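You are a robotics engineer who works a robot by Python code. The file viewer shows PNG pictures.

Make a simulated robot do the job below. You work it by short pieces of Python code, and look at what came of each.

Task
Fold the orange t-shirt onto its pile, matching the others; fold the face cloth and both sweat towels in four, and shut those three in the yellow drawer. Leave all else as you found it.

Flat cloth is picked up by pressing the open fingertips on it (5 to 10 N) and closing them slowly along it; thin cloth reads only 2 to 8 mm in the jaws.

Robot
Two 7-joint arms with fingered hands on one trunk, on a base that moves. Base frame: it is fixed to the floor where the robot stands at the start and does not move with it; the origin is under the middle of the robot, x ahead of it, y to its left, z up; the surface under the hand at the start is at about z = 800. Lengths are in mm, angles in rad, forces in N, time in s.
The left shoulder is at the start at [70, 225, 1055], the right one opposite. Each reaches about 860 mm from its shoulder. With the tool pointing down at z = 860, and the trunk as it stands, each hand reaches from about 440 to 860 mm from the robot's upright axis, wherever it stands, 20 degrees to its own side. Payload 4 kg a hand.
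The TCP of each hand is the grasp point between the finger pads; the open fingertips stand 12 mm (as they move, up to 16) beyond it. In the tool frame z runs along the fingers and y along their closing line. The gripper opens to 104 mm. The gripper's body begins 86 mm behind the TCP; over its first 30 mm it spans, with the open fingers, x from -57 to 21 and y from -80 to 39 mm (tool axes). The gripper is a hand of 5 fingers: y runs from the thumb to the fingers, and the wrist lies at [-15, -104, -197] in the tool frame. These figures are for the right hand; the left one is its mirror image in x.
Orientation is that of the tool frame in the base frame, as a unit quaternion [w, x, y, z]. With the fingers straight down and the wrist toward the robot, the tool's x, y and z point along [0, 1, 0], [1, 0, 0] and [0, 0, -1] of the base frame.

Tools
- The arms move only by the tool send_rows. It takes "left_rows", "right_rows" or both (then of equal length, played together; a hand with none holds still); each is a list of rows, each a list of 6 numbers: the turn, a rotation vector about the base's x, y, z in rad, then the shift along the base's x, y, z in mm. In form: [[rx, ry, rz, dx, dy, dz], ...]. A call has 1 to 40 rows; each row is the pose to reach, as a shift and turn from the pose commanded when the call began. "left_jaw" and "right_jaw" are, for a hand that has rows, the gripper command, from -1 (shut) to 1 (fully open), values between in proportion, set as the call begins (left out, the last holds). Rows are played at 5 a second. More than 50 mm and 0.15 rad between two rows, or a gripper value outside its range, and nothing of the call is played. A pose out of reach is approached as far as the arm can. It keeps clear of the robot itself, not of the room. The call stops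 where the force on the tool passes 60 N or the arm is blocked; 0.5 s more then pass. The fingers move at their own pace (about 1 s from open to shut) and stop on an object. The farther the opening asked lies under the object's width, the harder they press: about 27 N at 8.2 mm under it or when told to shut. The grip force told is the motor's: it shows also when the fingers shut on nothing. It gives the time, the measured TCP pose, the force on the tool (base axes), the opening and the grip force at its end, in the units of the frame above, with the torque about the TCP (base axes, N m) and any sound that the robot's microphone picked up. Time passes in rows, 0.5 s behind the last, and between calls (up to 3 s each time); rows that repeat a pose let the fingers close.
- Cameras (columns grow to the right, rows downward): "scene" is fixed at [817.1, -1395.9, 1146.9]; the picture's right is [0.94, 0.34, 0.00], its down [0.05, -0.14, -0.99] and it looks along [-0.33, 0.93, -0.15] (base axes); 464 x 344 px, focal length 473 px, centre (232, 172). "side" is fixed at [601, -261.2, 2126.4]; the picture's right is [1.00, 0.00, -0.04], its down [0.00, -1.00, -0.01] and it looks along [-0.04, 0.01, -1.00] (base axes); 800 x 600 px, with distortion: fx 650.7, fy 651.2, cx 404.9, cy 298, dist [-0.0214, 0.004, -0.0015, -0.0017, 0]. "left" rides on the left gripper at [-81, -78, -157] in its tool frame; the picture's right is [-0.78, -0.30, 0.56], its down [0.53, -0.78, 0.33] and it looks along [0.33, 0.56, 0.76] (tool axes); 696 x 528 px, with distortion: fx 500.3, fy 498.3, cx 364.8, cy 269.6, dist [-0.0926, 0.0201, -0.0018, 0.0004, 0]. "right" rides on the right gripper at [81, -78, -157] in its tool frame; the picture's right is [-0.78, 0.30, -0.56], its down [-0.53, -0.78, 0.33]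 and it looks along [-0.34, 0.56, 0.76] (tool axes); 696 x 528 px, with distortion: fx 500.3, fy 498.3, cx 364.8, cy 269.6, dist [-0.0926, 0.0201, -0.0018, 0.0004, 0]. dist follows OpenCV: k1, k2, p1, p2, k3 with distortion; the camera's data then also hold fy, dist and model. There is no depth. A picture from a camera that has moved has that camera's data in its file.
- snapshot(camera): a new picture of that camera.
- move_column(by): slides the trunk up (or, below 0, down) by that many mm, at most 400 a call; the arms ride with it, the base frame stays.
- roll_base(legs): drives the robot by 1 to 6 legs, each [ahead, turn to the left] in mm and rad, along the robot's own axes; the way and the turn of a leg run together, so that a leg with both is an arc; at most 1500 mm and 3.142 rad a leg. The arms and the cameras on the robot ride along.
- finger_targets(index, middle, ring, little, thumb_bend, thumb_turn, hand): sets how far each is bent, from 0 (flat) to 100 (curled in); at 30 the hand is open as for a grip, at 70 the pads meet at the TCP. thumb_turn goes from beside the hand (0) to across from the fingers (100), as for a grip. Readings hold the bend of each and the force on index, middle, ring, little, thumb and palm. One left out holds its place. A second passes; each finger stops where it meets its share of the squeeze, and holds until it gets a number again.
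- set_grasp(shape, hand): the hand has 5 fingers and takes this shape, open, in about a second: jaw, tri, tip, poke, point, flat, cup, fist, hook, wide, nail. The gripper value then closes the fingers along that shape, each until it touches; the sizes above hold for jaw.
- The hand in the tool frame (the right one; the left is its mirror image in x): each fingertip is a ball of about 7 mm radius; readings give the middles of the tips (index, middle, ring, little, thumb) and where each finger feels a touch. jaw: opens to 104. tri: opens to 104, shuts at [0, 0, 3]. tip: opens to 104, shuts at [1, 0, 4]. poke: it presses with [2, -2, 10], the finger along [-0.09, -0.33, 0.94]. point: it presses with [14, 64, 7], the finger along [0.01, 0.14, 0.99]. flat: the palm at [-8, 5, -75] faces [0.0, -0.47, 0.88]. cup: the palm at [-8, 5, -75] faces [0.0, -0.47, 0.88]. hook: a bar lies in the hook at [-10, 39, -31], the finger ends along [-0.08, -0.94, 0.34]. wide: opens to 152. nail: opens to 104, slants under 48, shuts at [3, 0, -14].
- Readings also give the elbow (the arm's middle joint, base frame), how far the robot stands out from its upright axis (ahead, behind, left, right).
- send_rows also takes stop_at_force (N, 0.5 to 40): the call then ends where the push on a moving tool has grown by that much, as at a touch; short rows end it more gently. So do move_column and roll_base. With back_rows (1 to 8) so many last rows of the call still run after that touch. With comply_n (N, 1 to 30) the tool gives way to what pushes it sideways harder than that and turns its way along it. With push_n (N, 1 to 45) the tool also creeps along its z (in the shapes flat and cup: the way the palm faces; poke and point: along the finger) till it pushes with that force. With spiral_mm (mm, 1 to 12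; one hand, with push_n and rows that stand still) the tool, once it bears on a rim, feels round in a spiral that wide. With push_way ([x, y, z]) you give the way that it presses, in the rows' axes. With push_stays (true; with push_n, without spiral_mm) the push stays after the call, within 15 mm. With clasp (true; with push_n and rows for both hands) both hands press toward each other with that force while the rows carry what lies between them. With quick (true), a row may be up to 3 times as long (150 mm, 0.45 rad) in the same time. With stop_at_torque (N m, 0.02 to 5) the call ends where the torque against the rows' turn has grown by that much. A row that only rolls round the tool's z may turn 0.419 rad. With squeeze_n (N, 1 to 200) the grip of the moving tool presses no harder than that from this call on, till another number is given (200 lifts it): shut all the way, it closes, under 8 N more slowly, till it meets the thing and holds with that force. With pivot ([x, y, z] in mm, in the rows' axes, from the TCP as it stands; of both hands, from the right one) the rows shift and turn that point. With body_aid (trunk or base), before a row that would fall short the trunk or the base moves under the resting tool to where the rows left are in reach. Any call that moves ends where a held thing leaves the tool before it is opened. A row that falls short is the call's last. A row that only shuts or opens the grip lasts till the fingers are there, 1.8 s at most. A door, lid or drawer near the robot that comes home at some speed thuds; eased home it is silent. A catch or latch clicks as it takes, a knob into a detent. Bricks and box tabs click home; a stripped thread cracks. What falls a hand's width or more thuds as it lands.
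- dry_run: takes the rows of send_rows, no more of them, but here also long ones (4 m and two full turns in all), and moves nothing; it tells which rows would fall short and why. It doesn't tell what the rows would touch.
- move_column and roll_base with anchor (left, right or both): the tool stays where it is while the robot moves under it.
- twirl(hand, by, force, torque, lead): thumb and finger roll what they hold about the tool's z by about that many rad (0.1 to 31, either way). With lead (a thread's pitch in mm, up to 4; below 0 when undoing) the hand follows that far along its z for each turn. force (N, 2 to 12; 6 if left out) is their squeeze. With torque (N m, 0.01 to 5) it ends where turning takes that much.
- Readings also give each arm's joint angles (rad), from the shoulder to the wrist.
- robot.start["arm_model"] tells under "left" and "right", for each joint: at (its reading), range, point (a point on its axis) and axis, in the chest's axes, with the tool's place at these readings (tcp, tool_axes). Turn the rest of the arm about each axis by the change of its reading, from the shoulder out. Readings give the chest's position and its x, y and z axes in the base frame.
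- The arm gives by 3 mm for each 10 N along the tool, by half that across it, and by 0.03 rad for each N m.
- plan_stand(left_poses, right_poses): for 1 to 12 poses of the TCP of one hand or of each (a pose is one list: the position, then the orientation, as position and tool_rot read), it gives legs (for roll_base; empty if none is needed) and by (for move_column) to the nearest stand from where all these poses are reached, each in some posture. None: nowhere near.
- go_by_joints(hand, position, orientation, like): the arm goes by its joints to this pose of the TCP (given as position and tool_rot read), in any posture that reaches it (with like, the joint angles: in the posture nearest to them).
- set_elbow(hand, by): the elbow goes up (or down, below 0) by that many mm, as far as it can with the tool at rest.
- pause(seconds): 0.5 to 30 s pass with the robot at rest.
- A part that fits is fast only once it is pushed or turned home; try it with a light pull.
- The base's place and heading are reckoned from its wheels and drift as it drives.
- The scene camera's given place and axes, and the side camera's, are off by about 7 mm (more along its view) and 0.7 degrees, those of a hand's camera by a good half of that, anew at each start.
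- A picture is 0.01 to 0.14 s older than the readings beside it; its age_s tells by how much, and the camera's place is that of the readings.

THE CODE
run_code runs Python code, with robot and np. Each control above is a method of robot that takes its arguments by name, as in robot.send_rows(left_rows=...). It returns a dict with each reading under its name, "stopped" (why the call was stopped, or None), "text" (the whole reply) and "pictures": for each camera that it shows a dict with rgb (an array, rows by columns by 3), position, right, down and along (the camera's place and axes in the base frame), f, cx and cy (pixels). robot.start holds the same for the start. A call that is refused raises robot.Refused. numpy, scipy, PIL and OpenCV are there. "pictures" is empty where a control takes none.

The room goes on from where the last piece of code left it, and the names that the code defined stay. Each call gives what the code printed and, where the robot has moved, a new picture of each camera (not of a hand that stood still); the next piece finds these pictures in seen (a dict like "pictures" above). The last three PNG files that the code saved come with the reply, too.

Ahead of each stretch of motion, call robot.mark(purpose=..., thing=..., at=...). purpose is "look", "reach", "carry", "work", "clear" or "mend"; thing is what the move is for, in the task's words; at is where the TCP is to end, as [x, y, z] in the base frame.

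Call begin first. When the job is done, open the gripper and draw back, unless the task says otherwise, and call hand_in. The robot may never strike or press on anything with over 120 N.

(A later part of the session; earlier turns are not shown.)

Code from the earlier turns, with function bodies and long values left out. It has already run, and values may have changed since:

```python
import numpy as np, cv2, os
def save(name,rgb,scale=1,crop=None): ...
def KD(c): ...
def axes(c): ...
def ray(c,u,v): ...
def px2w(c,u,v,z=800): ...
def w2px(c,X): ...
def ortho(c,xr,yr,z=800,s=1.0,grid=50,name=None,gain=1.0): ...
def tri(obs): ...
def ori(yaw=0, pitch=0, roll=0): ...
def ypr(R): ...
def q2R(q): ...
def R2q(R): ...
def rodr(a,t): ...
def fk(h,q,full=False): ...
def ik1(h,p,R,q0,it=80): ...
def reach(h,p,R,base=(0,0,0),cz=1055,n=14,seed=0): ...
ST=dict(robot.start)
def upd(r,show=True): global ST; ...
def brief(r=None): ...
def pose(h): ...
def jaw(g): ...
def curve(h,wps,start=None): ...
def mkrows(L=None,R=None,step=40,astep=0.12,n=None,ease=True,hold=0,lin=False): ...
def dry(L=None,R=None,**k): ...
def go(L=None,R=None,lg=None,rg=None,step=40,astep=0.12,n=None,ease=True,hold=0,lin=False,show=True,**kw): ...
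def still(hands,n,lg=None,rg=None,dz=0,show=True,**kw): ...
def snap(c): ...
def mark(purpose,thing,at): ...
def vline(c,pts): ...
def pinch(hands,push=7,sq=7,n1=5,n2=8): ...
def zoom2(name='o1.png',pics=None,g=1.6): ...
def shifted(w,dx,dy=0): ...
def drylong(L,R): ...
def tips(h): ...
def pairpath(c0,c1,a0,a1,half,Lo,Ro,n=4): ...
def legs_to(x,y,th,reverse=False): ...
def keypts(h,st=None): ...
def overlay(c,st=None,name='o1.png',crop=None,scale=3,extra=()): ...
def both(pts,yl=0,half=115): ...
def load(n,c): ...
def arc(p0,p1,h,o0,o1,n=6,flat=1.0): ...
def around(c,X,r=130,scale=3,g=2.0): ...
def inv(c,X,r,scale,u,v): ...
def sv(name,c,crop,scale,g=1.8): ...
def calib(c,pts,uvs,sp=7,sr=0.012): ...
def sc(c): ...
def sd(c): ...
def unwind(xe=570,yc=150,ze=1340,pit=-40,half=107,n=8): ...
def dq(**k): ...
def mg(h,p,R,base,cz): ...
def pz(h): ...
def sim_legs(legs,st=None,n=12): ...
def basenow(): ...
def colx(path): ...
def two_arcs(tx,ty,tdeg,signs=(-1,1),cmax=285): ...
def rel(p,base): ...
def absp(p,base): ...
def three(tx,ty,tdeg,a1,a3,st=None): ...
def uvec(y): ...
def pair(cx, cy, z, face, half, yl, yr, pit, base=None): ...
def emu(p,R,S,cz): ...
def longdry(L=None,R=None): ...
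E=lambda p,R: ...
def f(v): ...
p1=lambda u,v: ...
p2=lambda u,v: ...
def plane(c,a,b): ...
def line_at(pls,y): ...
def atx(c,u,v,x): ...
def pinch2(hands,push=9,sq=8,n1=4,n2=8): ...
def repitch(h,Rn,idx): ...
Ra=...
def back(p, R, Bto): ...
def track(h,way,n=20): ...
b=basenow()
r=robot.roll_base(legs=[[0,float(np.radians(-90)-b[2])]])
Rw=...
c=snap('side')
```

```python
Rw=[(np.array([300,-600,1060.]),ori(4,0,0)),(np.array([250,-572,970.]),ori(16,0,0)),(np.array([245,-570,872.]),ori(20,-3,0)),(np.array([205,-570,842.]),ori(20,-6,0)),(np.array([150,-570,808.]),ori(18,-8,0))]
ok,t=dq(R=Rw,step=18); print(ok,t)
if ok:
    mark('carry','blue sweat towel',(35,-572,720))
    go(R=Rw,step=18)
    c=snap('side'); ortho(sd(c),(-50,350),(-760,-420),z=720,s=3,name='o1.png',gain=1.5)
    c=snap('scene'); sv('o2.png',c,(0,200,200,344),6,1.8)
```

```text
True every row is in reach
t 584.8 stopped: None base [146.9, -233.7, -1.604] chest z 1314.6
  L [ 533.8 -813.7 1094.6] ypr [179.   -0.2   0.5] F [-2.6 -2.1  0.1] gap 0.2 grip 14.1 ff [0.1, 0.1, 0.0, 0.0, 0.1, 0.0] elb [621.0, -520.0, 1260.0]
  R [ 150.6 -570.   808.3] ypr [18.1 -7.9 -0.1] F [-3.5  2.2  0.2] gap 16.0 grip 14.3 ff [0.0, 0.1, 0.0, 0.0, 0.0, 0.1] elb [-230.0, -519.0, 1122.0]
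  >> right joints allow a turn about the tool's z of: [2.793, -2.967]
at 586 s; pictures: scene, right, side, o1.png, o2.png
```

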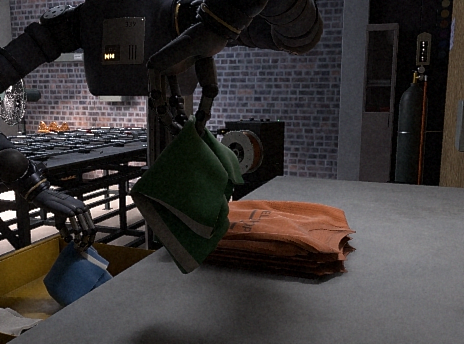

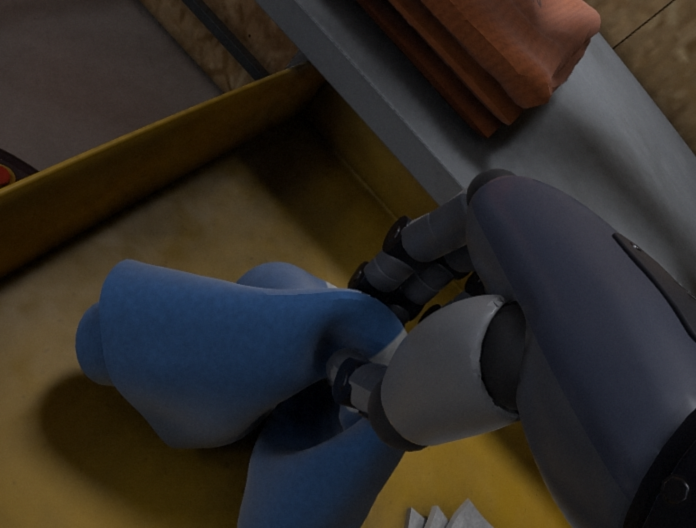

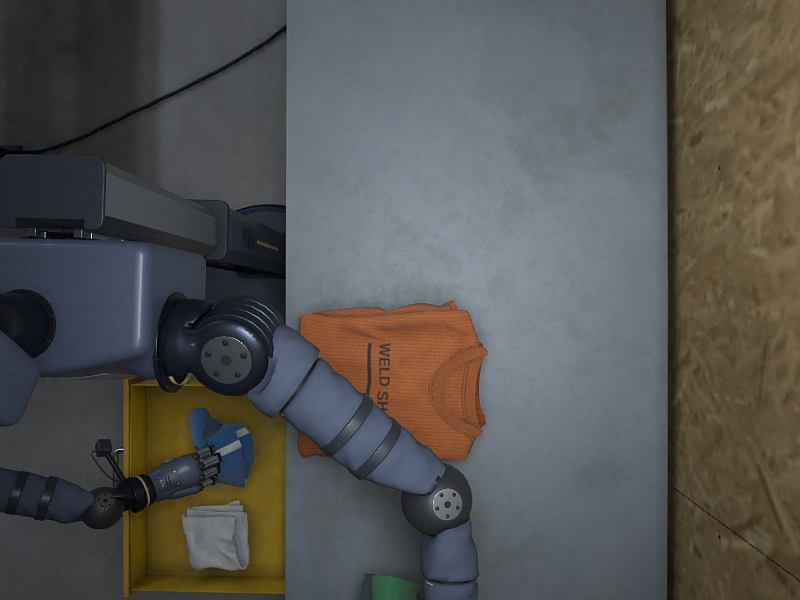

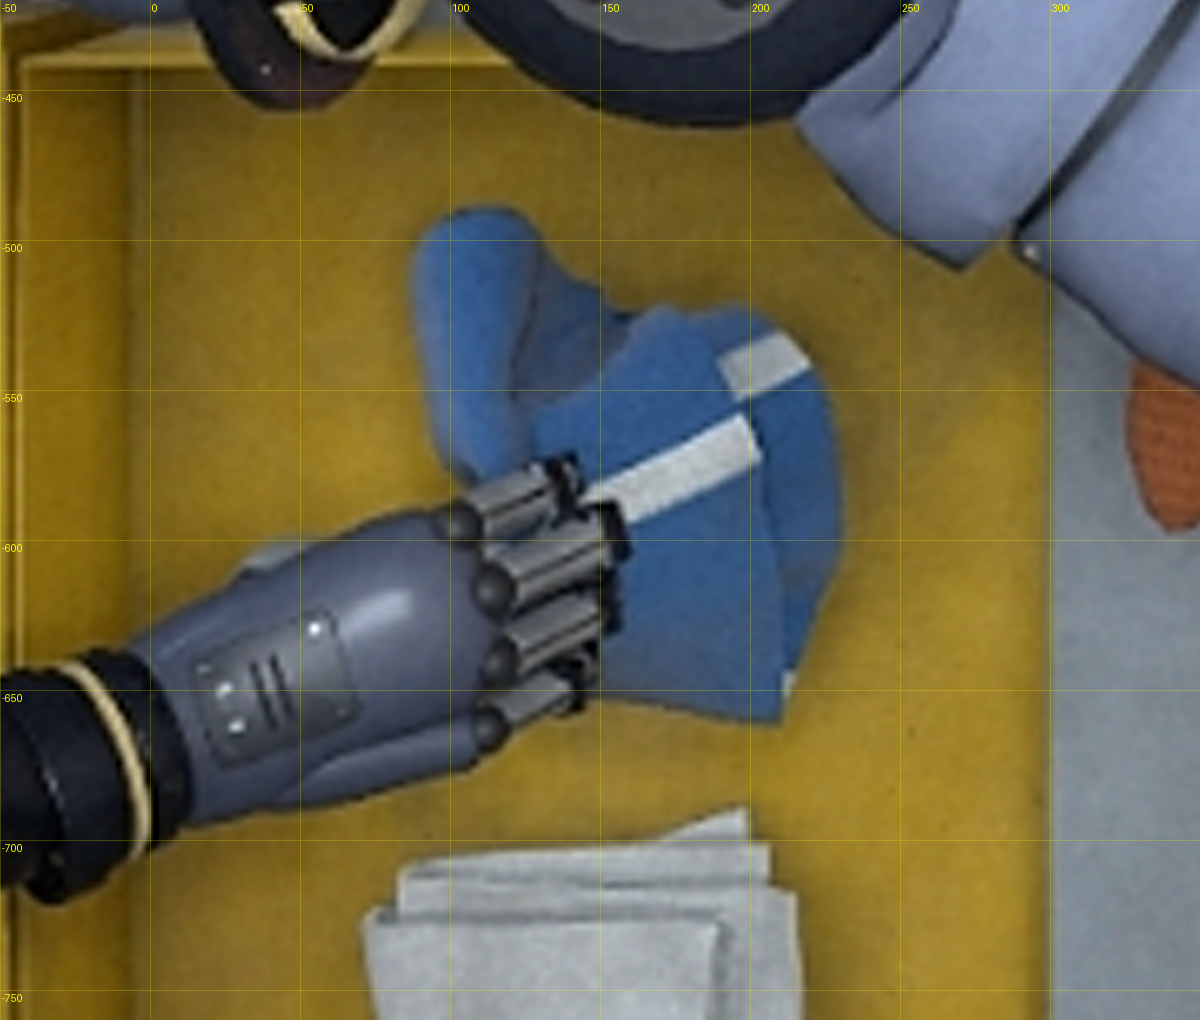

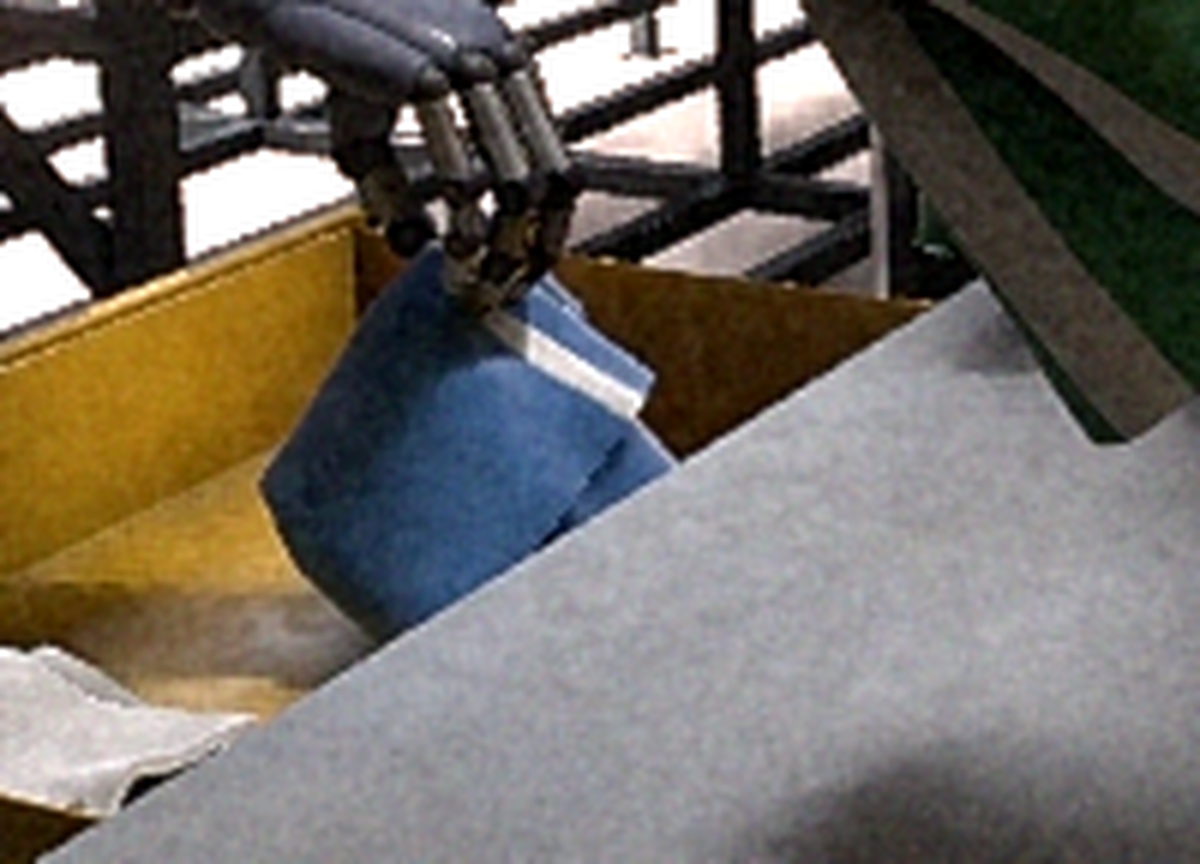

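```python
Rw=[(np.array([112,-574,775.]),ori(14,-8,0)),(np.array([78,-577,745.]),ori(9,-5,0)),(np.array([52,-578,726.]),ori(5,0,0))]
ok,t=dq(R=Rw,step=12); print(ok,t)
if ok:
    go(R=Rw,step=12)
    c=snap('side'); ortho(sd(c),(-50,350),(-760,-420),z=715,s=3,name='o1.png',gain=1.5)
    c=snap('scene'); sv('o2.png',c,(0,200,200,344),6,1.8)
    c=snap('right'); sv('o3.png',c,None,1.6,2.2)
```

```text
True every row is in reach
t 589.4 stopped: None base [146.9, -233.7, -1.604] chest z 1314.5
  L [ 533.9 -813.4 1094.6] ypr [179.   -0.2   0.5] F [-1.5 -0.2 -0.4] gap 0.2 grip 14.0 ff [0.1, 0.1, 0.0, 0.1, 0.0, 0.0] elb [621.0, -520.0, 1260.0]
  R [  52.5 -577.8  727.1] ypr [ 4.8 -0.3 -0. ] F [-1.7 -0.1  3. ] gap 15.0 grip 13.6 ff [0.1, 0.1, 0.1, 0.0, 0.0, 0.0] elb [-266.0, -482.0, 1114.0]
  >> right joints allow a turn about the tool's z of: [0.175, -3.142]
at 590 s; pictures: scene, right, side, o1.png, o2.png, o3.png
```

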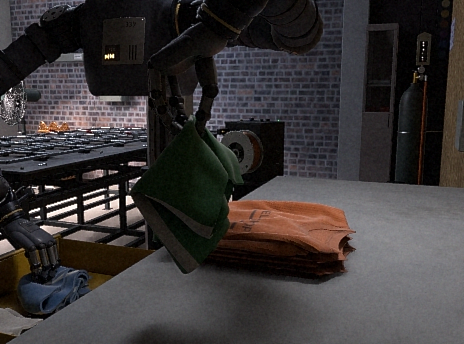

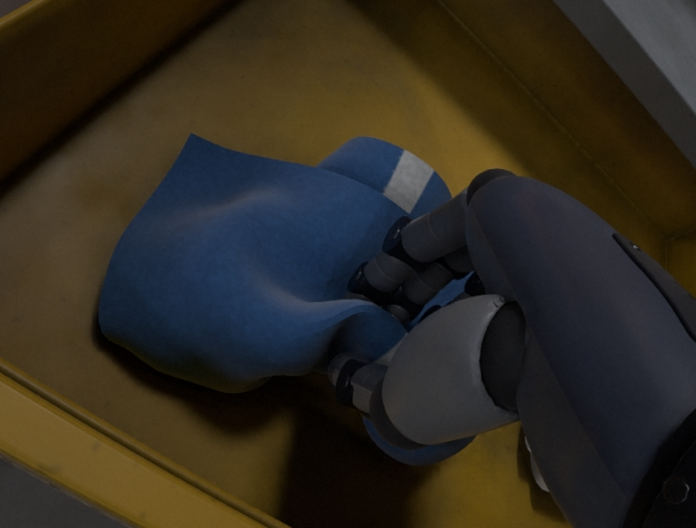

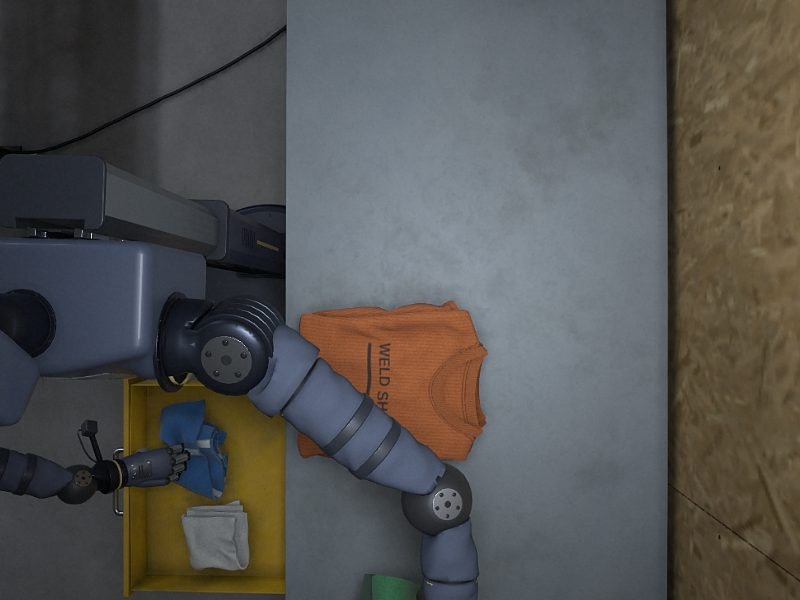

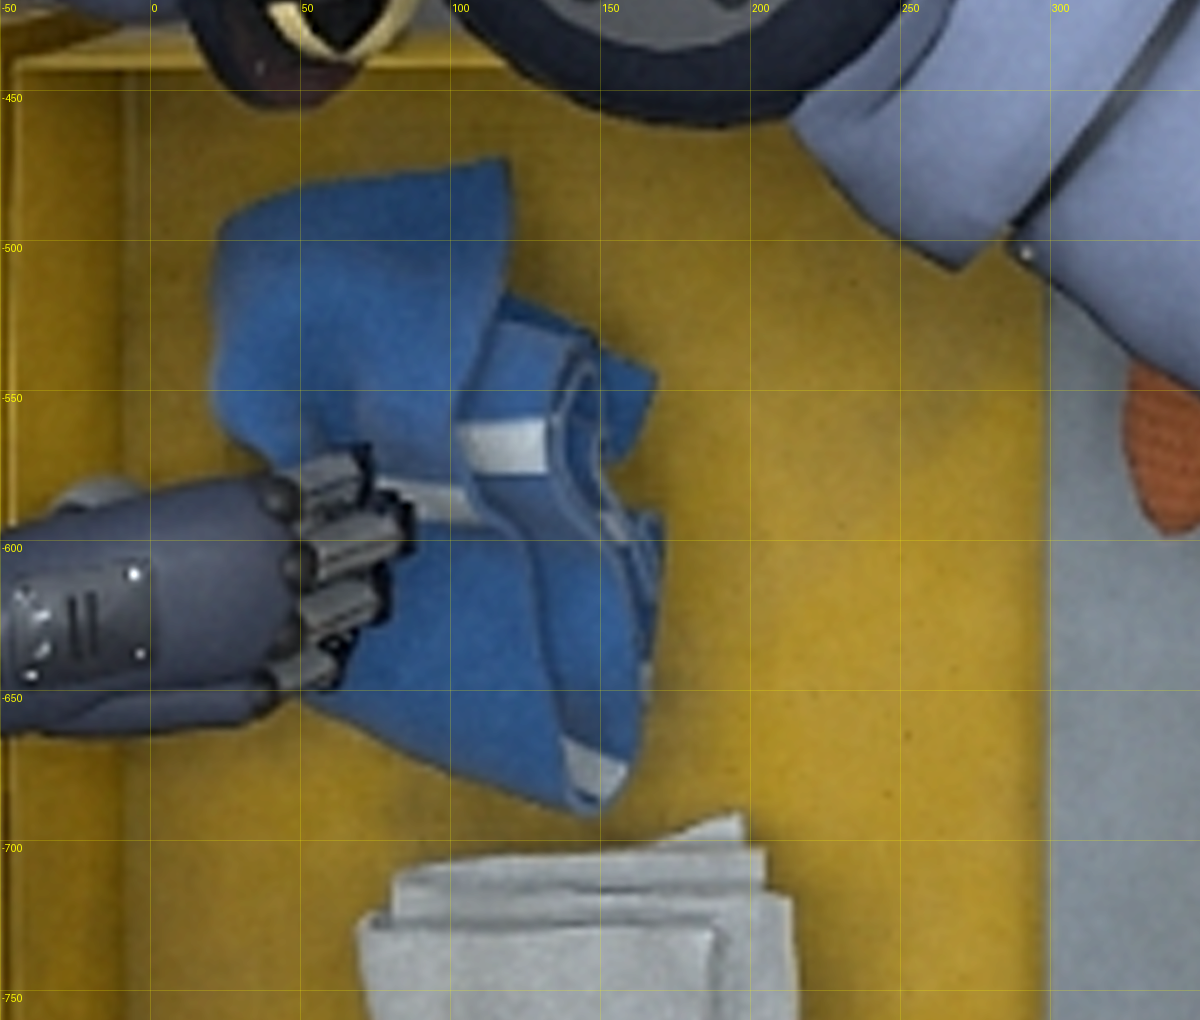

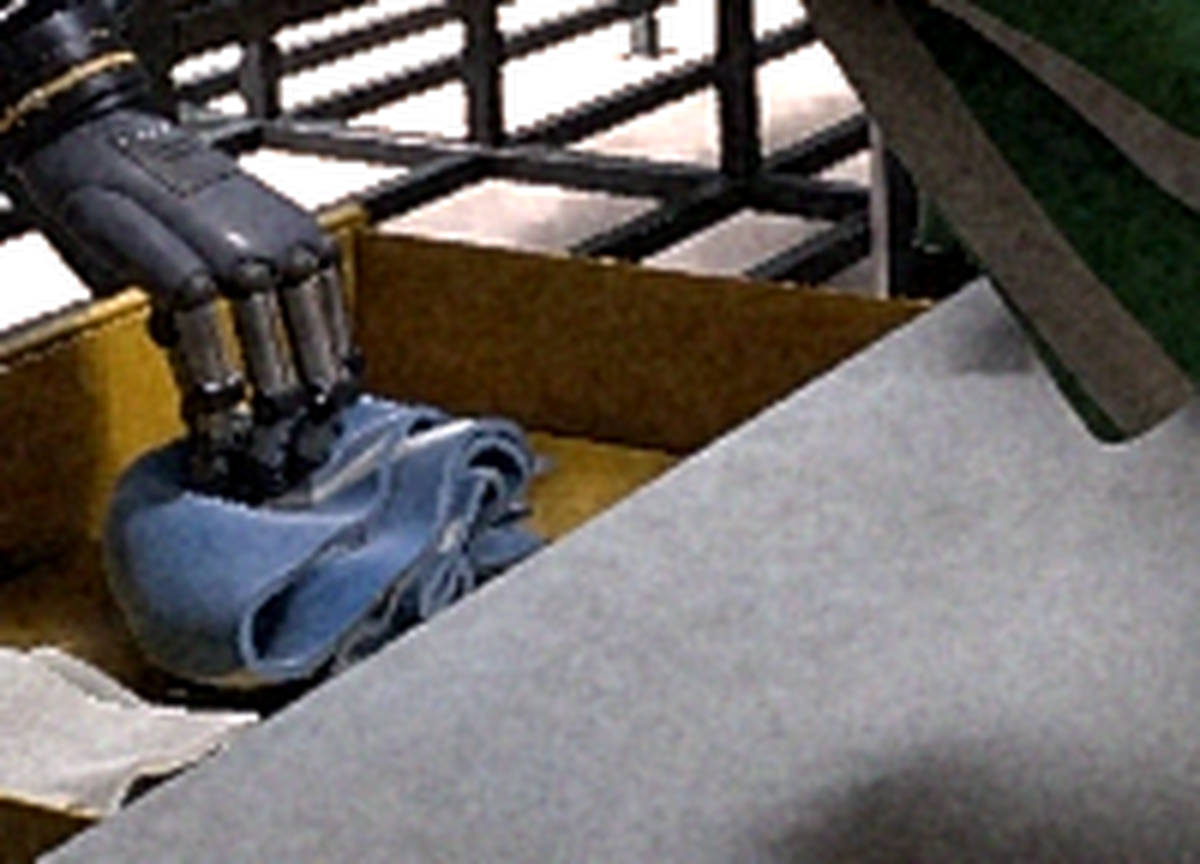

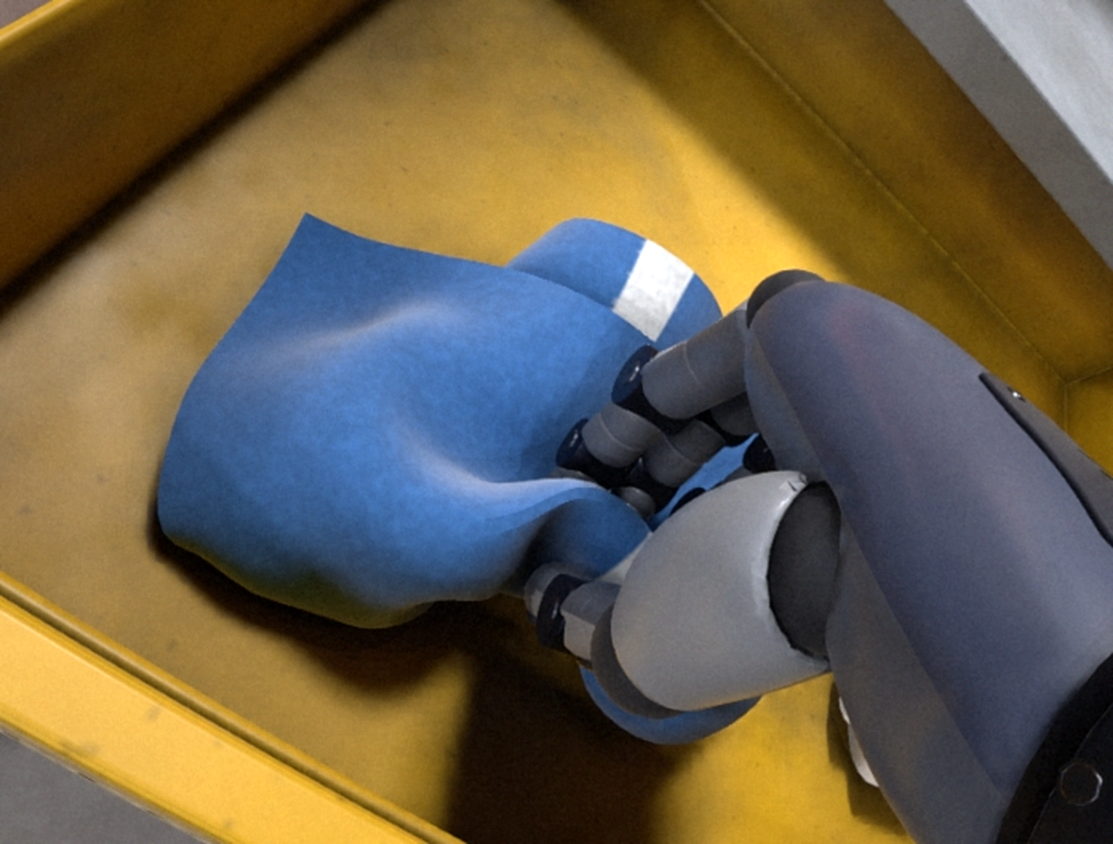

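```python
print(ST['right_bend'],ST['left_bend'])
mark('mend','blue sweat towel',(-60,-572,955))
r=robot.finger_targets(ring=35,little=35,hand='right'); upd(r)
print(ST['right_bend'],tips('right').round(0))
Rw=[(np.array([75,-576,800.]),ori(3,0,0)),(np.array([70,-574,900.]),ori(3,8,0)),(np.array([40,-572,960.]),ori(3,15,0))]
ok,t=dq(R=Rw,step=20); print(ok,t)
if ok:
    go(R=Rw,step=20)
    print(ST['right_bend'],tips('right').round(0))
    c=snap('side'); ortho(sd(c),(-150,250),(-760,-420),z=880,s=3,name='o1.png',gain=1.5)
    c=snap('scene'); sv('o2.png',c,(0,140,200,344),5,1.8)
```

```text
[63.0, 62.0, 64.0, 65.0, 67.0, 100.0] [71.0, 72.0, 72.0, 72.0, 60.0, 98.0]
t 590.9 stopped: None base [146.9, -233.7, -1.604] chest z 1314.5
  L [ 533.8 -813.4 1094.6] ypr [179.   -0.2   0.5] F [-1.6 -0.3 -0.9] gap 0.2 grip 14.1 ff [0.0, 0.0, 0.0, 0.0, 0.1, 0.0] elb [621.0, -520.0, 1260.0]
  R [  51.9 -578.   726.7] ypr [ 4.8 -0.3 -0. ] F [-2.   1.1  2.7] gap 9.2 grip 0.0 ff [0.0, 0.0, 0.0, 0.0, 0.0, 0.1] elb [-266.0, -482.0, 1114.0]
[63.0, 62.0, 45.0, 47.0, 66.0, 100.0] [[  67. -571.  724.]
 [  71. -587.  724.]
 [  93. -602.  724.]
 [  97. -615.  740.]
 [  46. -580.  726.]]
True every row is in reach
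t 594.6 stopped: None base [146.9, -233.7, -1.604] chest z 1314.5
  L [ 533.7 -813.6 1094.6] ypr [179.   -0.2   0.5] F [-1.6 -0.5  0. ] gap 0.2 grip 13.8 ff [0.1, 0.0, 0.1, 0.0, 0.0, 0.0] elb [621.0, -520.0, 1260.0]
  R [  39.9 -572.   959. ] ypr [ 3.  15.2  0.2] F [-5.3  0.6 -1.7] gap 9.0 grip 0.0 ff [0.0, 0.0, 0.0, 0.1, 0.0, 0.0] elb [-307.0, -521.0, 1229.0]
  >> right joints allow a turn about the tool's z of: [1.571, -3.316]
[64.0, 63.0, 35.0, 42.0, 69.0, 100.0] [[  54. -565.  952.]
 [  56. -582.  952.]
 [  92. -597.  945.]
 [  91. -611.  961.]
 [  32. -575.  959.]]
at 596 s; pictures: scene, right, side, o1.png, o2.png
```

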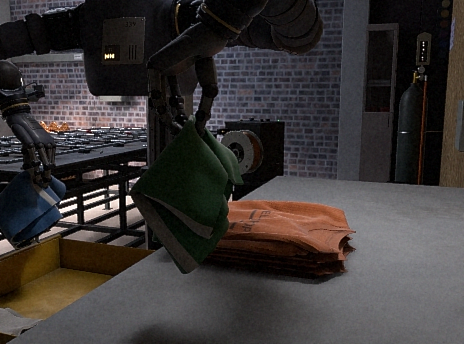

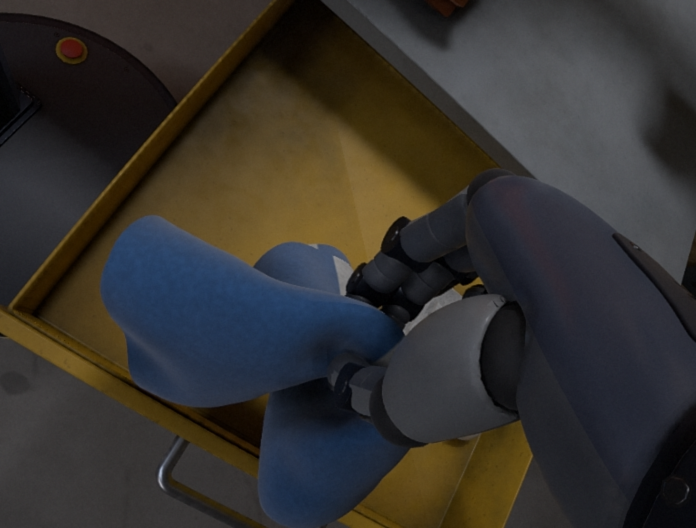

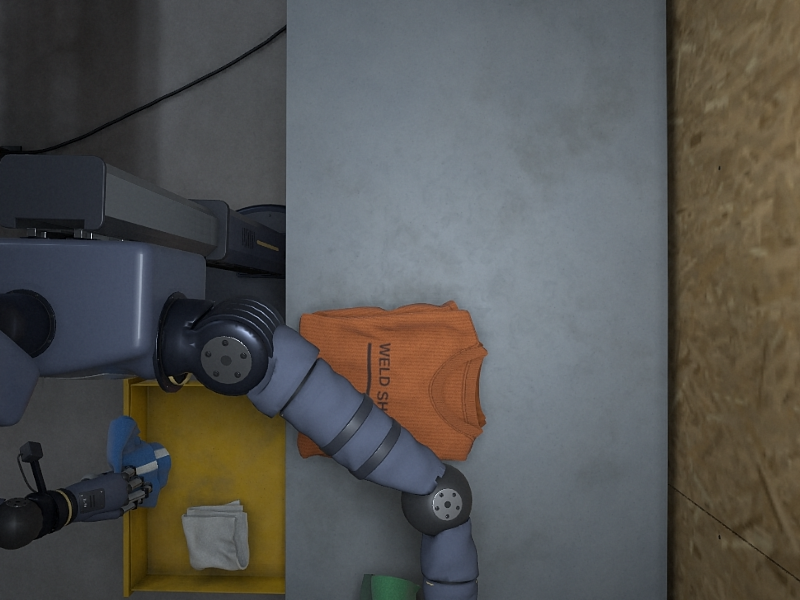

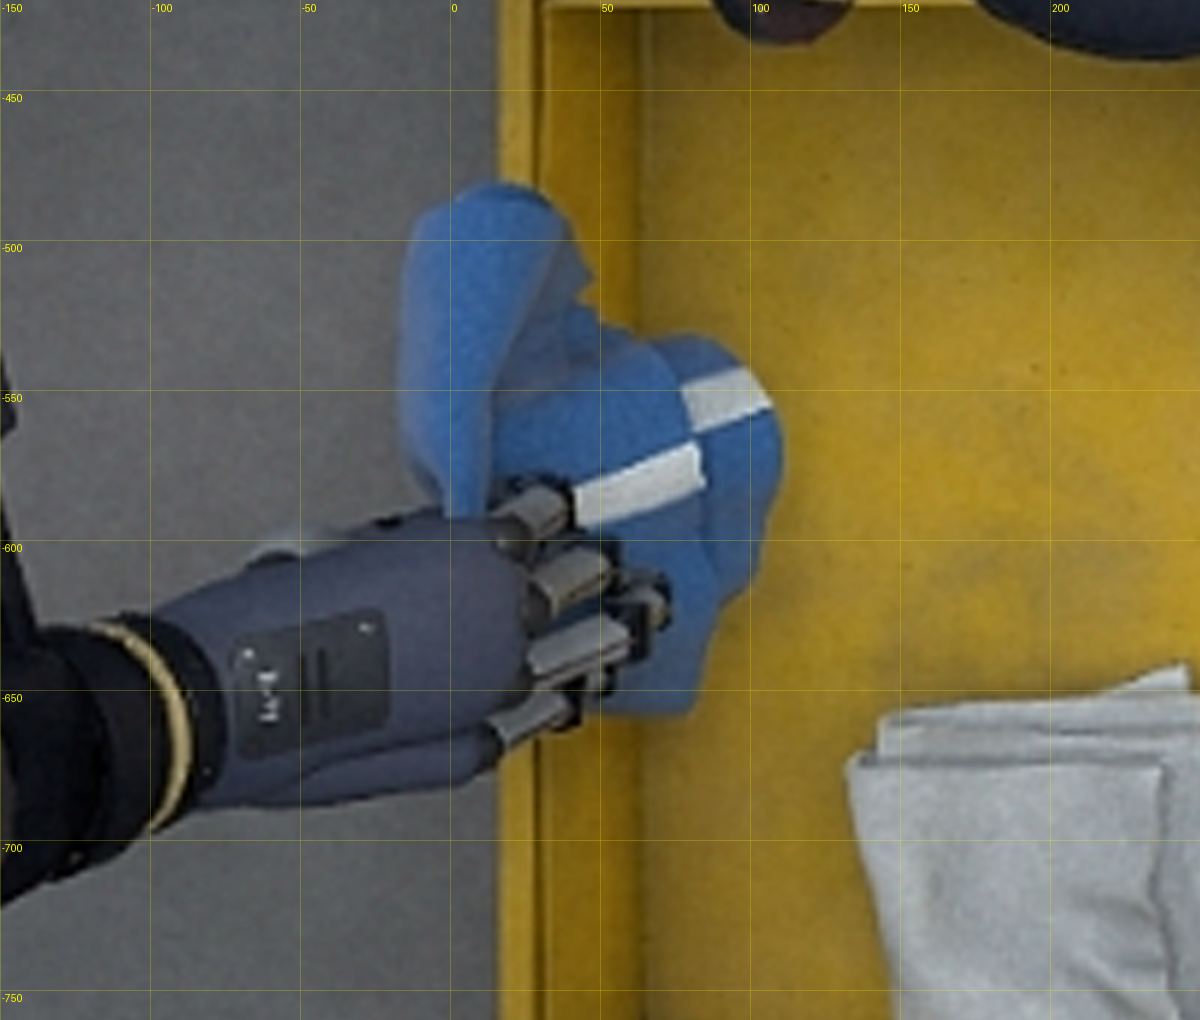

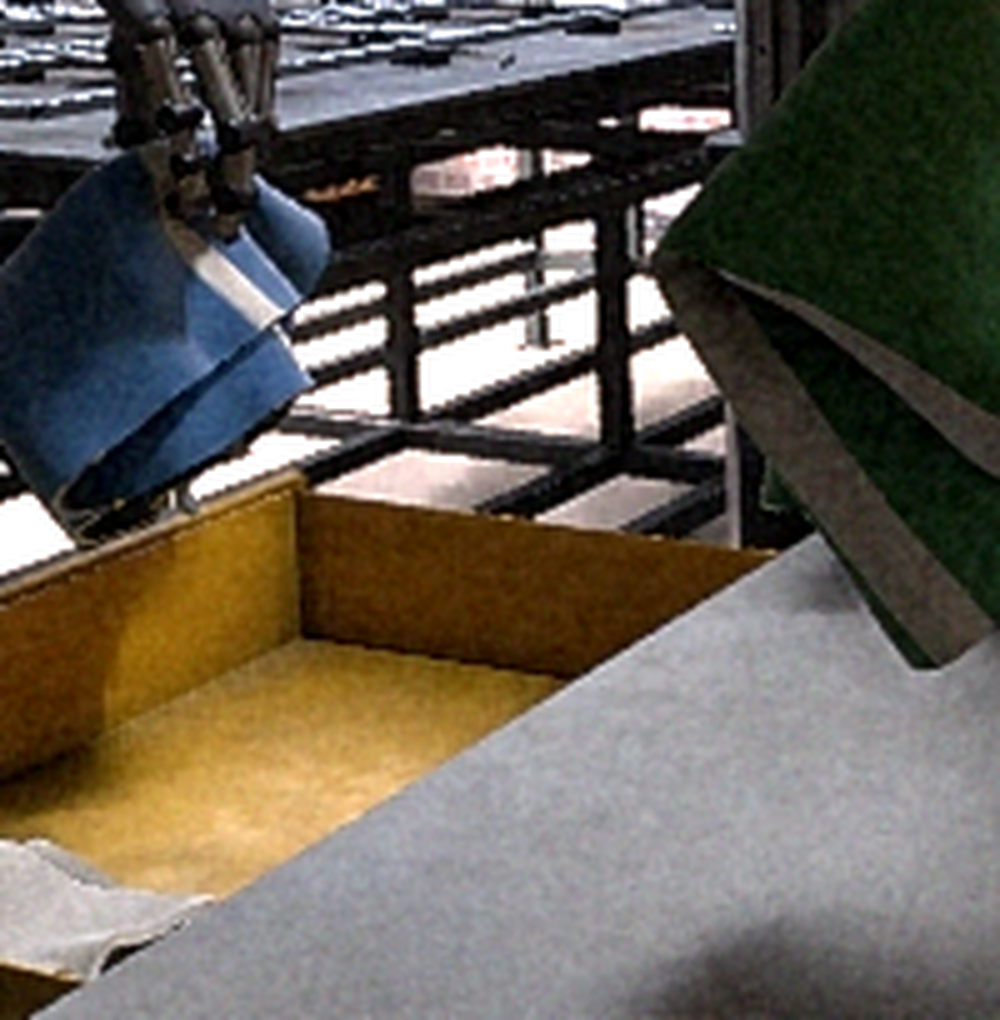

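```python
Rw=[(np.array([-50,-572,968.]),ori(14,18,0)),(np.array([-120,-572,935.]),ori(22,20,0)),(np.array([-125,-572,850.]),ori(25,20,0)),(np.array([-70,-572,820.]),ori(25,20,0)),(np.array([0,-572,813.]),ori(22,20,0)),(np.array([45,-572,805.]),ori(18,20,0))]
rest=[(np.array([110,-572,772.]),ori(10,20,0)),(np.array([180,-572,738.]),ori(3,15,0)),(np.array([245,-572,724.]),ori(0,0,0))]
print(dq(R=Rw+rest,step=30)); print(track('right',Rw+rest,6))
ok,t=dq(R=Rw,step=18); print(ok,t)
if ok:
    mark('mend','blue sweat towel',(245,-572,724))
    go(R=Rw,step=18)
    print(ST['right_bend'],tips('right').round(0))
    c=snap('side'); ortho(sd(c),(-200,200),(-760,-420),z=780,s=3,name='o1.png',gain=1.5)
    c=snap('scene'); sv('o2.png',c,(0,170,170,344),6,1.8)
    c=snap('right'); sv('o3.png',c,None,1.6,2.2)
```

```text
(True, 'every row is in reach')
[([1.29, 1.03, -1.71, 2.21, 1.44, -1.1, -0.7], [-357.0, -467.0, 1259.0]), ([1.25, 1.17, -1.76, 2.13, 1.46, -1.08, -1.06], [-379.0, -426.0, 1264.0]), ([1.1, 1.07, -1.83, 1.95, 1.37, -0.92, -1.17], [-363.0, -443.0, 1231.0]), ([1.05, 0.89, -1.84, 1.89, 1.27, -0.89, -1.0], [-330.0, -478.0, 1199.0]), ([1.01, 0.71, -1.82, 1.86, 1.16, -0.92, -0.76], [-287.0, -510.0, 1172.0]), ([0.98, 0.59, -1.8, 1.81, 1.09, -0.94, -0.6], [-254.0, -525.0, 1152.0]), ([0.89, 0.4, -1.77, 1.64, 0.98, -0.93, -0.39], [-197.0, -532.0, 1115.0]), ([0.79, 0.24, -1.73, 1.44, 0.93, -0.82, -0.3], [-145.0, -523.0, 1083.0]), ([0.7, 0.18, -1.69, 1.29, 1.05, -0.54, -0.46], [-124.0, -504.0, 1061.0])]
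True every row is in reach
t 602.1 stopped: None base [146.9, -233.7, -1.604] chest z 1315.0
  L [ 533.7 -813.5 1094.7] ypr [179.    0.    0.5] F [-3.3 -3.4  1.9] gap 0.2 grip 14.0 ff [0.1, 0.0, 0.1, 0.0, 0.1, 0.0] elb [621.0, -520.0, 1260.0]
  R [  45.1 -571.3  805.2] ypr [18.1 20.  -0.1] F [-6.9  0.9 -0.3] gap 8.8 grip 0.1 ff [0.1, 0.0, 0.0, 0.1, 0.1, 0.0] elb [-255.0, -523.0, 1151.0]
  >> right joints allow a turn about the tool's z of: [3.142, -3.142]
[64.0, 63.0, 35.0, 42.0, 69.0, 100.0] [[  57. -561.  797.]
 [  63. -577.  797.]
 [ 101. -582.  787.]
 [ 105. -595.  803.]
 [  38. -574.  806.]]
at 603 s; pictures: scene, right, side, o1.png, o2.png, o3.png
```

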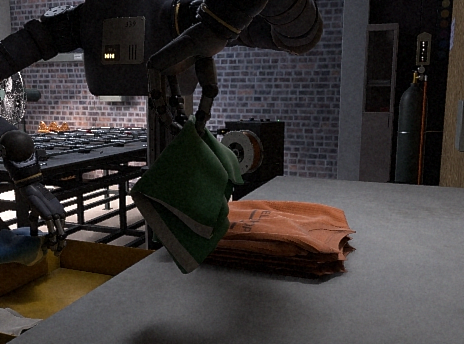

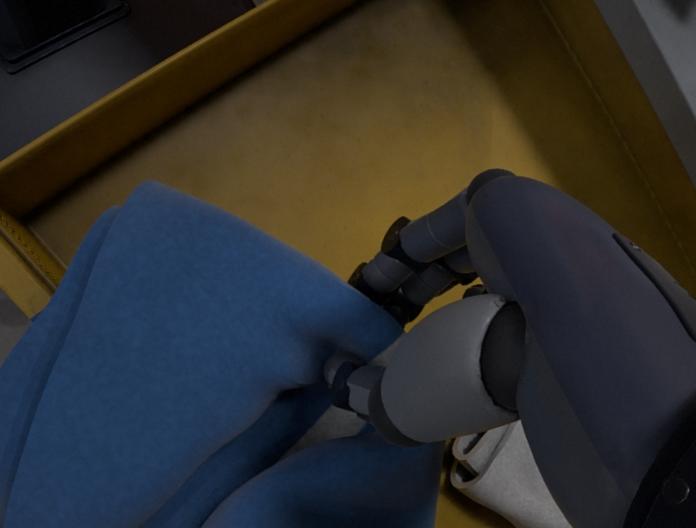

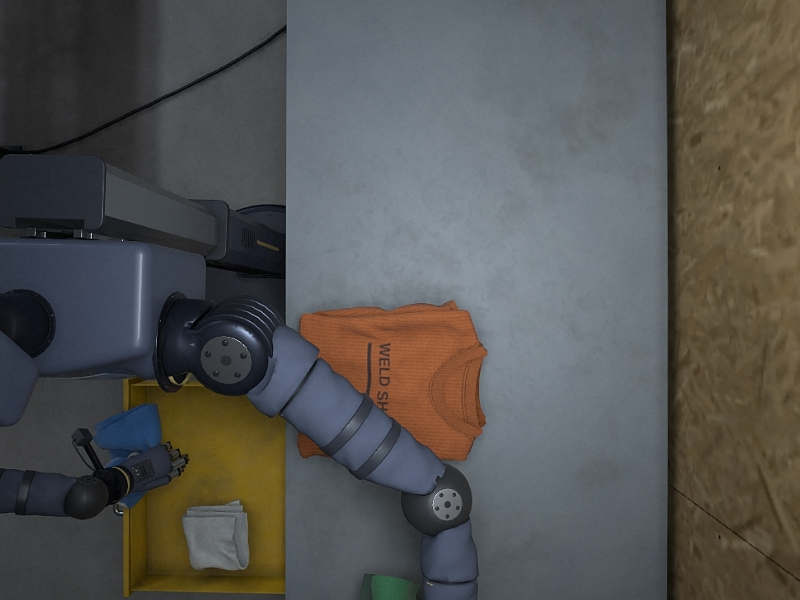

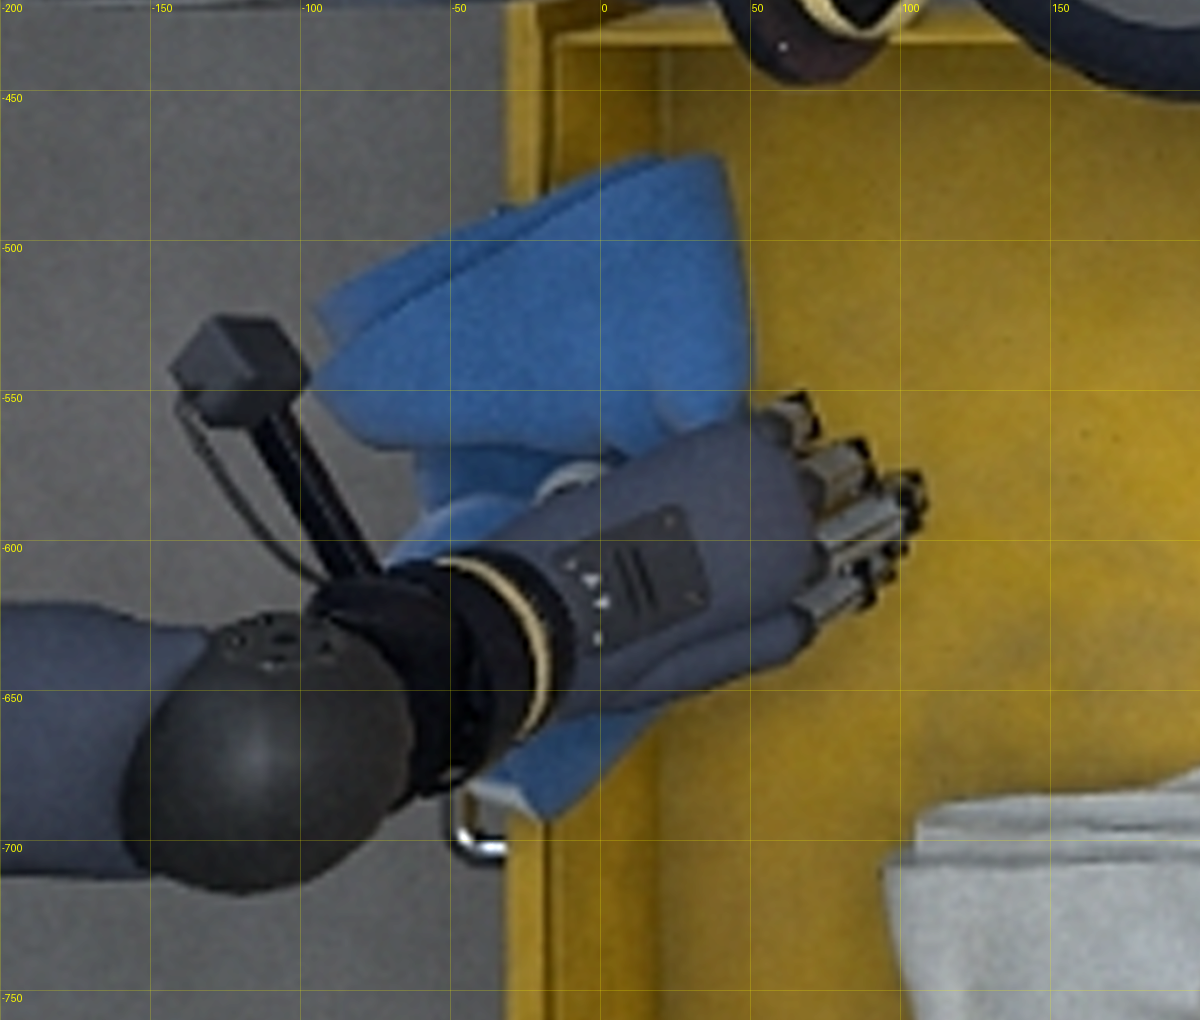

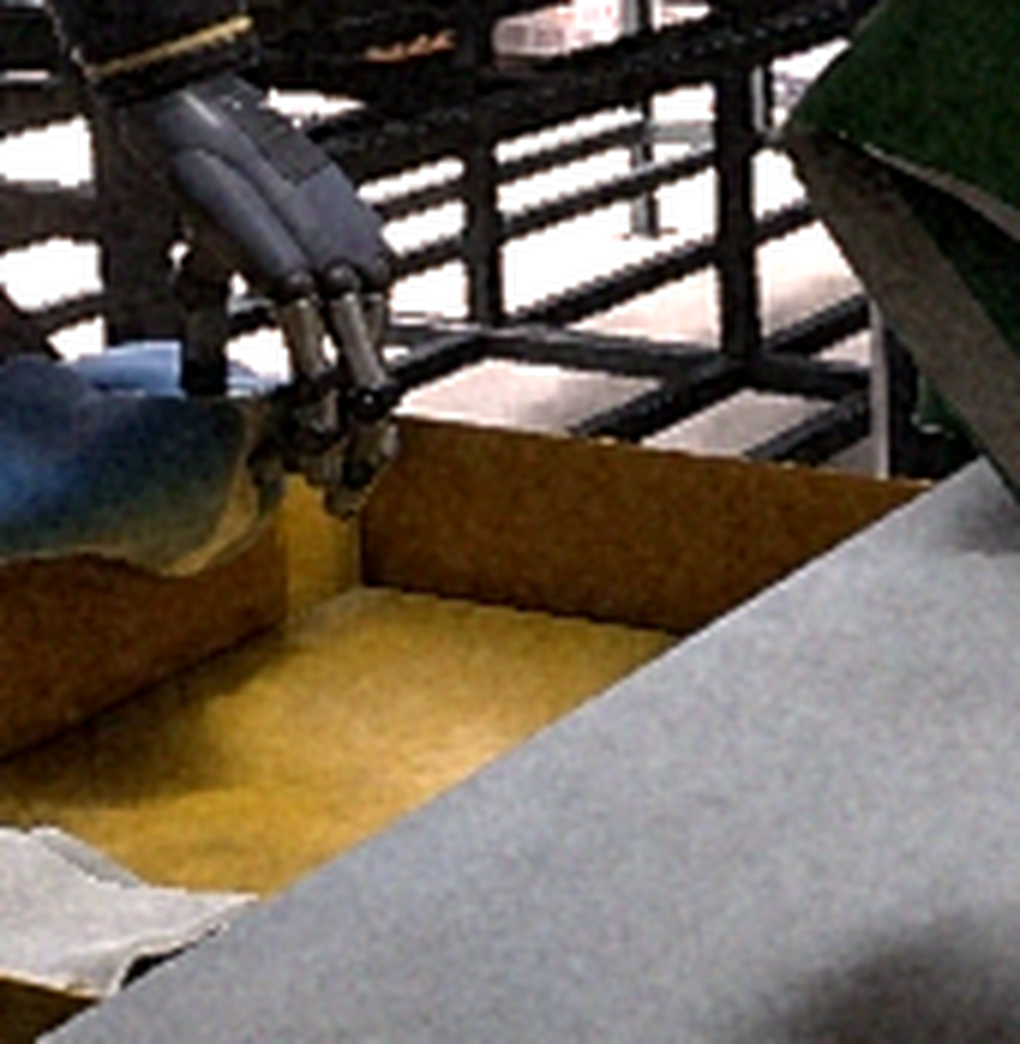

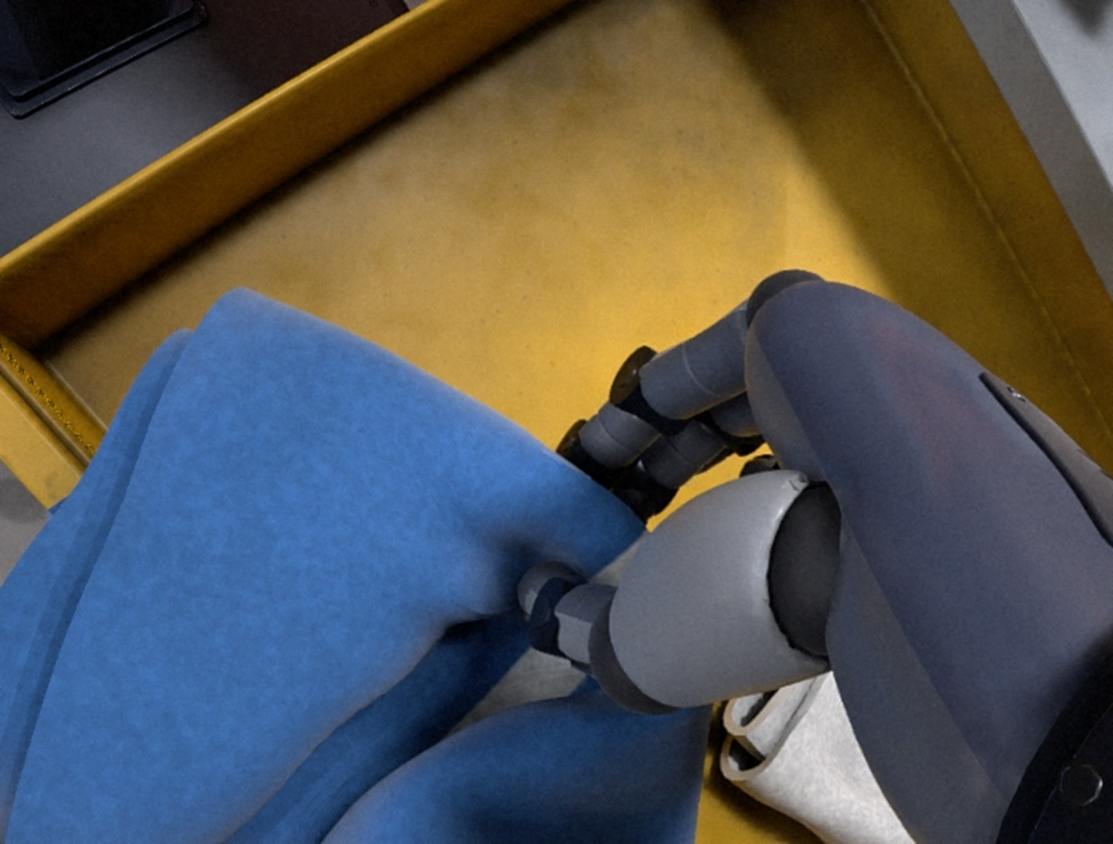

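```python
Rw=[(np.array([105,-568,780.]),ori(18,18,0)),(np.array([165,-566,745.]),ori(16,12,0)),(np.array([215,-566,726.]),ori(14,4,0)),(np.array([240,-566,720.]),ori(14,-2,0))]
ok,t=dq(R=Rw,step=14); print(ok,t)
if ok:
    go(R=Rw,step=14)
    print(ST['right_bend'],tips('right').round(0))
    c=snap('side'); ortho(sd(c),(-50,350),(-760,-420),z=715,s=3,name='o1.png',gain=1.5)
    c=snap('scene'); sv('o2.png',c,(0,200,200,344),6,1.8)
    c=snap('right'); sv('o3.png',c,None,1.6,2.2)
```

```text
True every row is in reach
t 606.9 stopped: None base [146.9, -233.7, -1.604] chest z 1314.2
  L [ 533.7 -813.5 1094.6] ypr [179.   -0.2   0.5] F [-1.4 -1.   0.4] gap 0.2 grip 13.9 ff [0.0, 0.0, 0.0, 0.0, 0.0, 0.0] elb [621.0, -520.0, 1260.0]
  R [ 239.4 -566.8  720. ] ypr [14.  -2.   0.1] F [-5.3  0.6  0.7] gap 8.5 grip 0.1 ff [0.0, 0.0, 0.0, 0.1, 0.0, 0.1] elb [-118.0, -507.0, 1062.0]
  >> right joints allow a turn about the tool's z of: [1.745, -1.047]
[62.0, 62.0, 35.0, 42.0, 69.0, 100.0] [[ 255. -557.  716.]
 [ 260. -574.  716.]
 [ 297. -581.  722.]
 [ 295. -596.  737.]
 [ 235. -568.  719.]]
at 607 s; pictures: scene, right, side, o1.png, o2.png, o3.png
```

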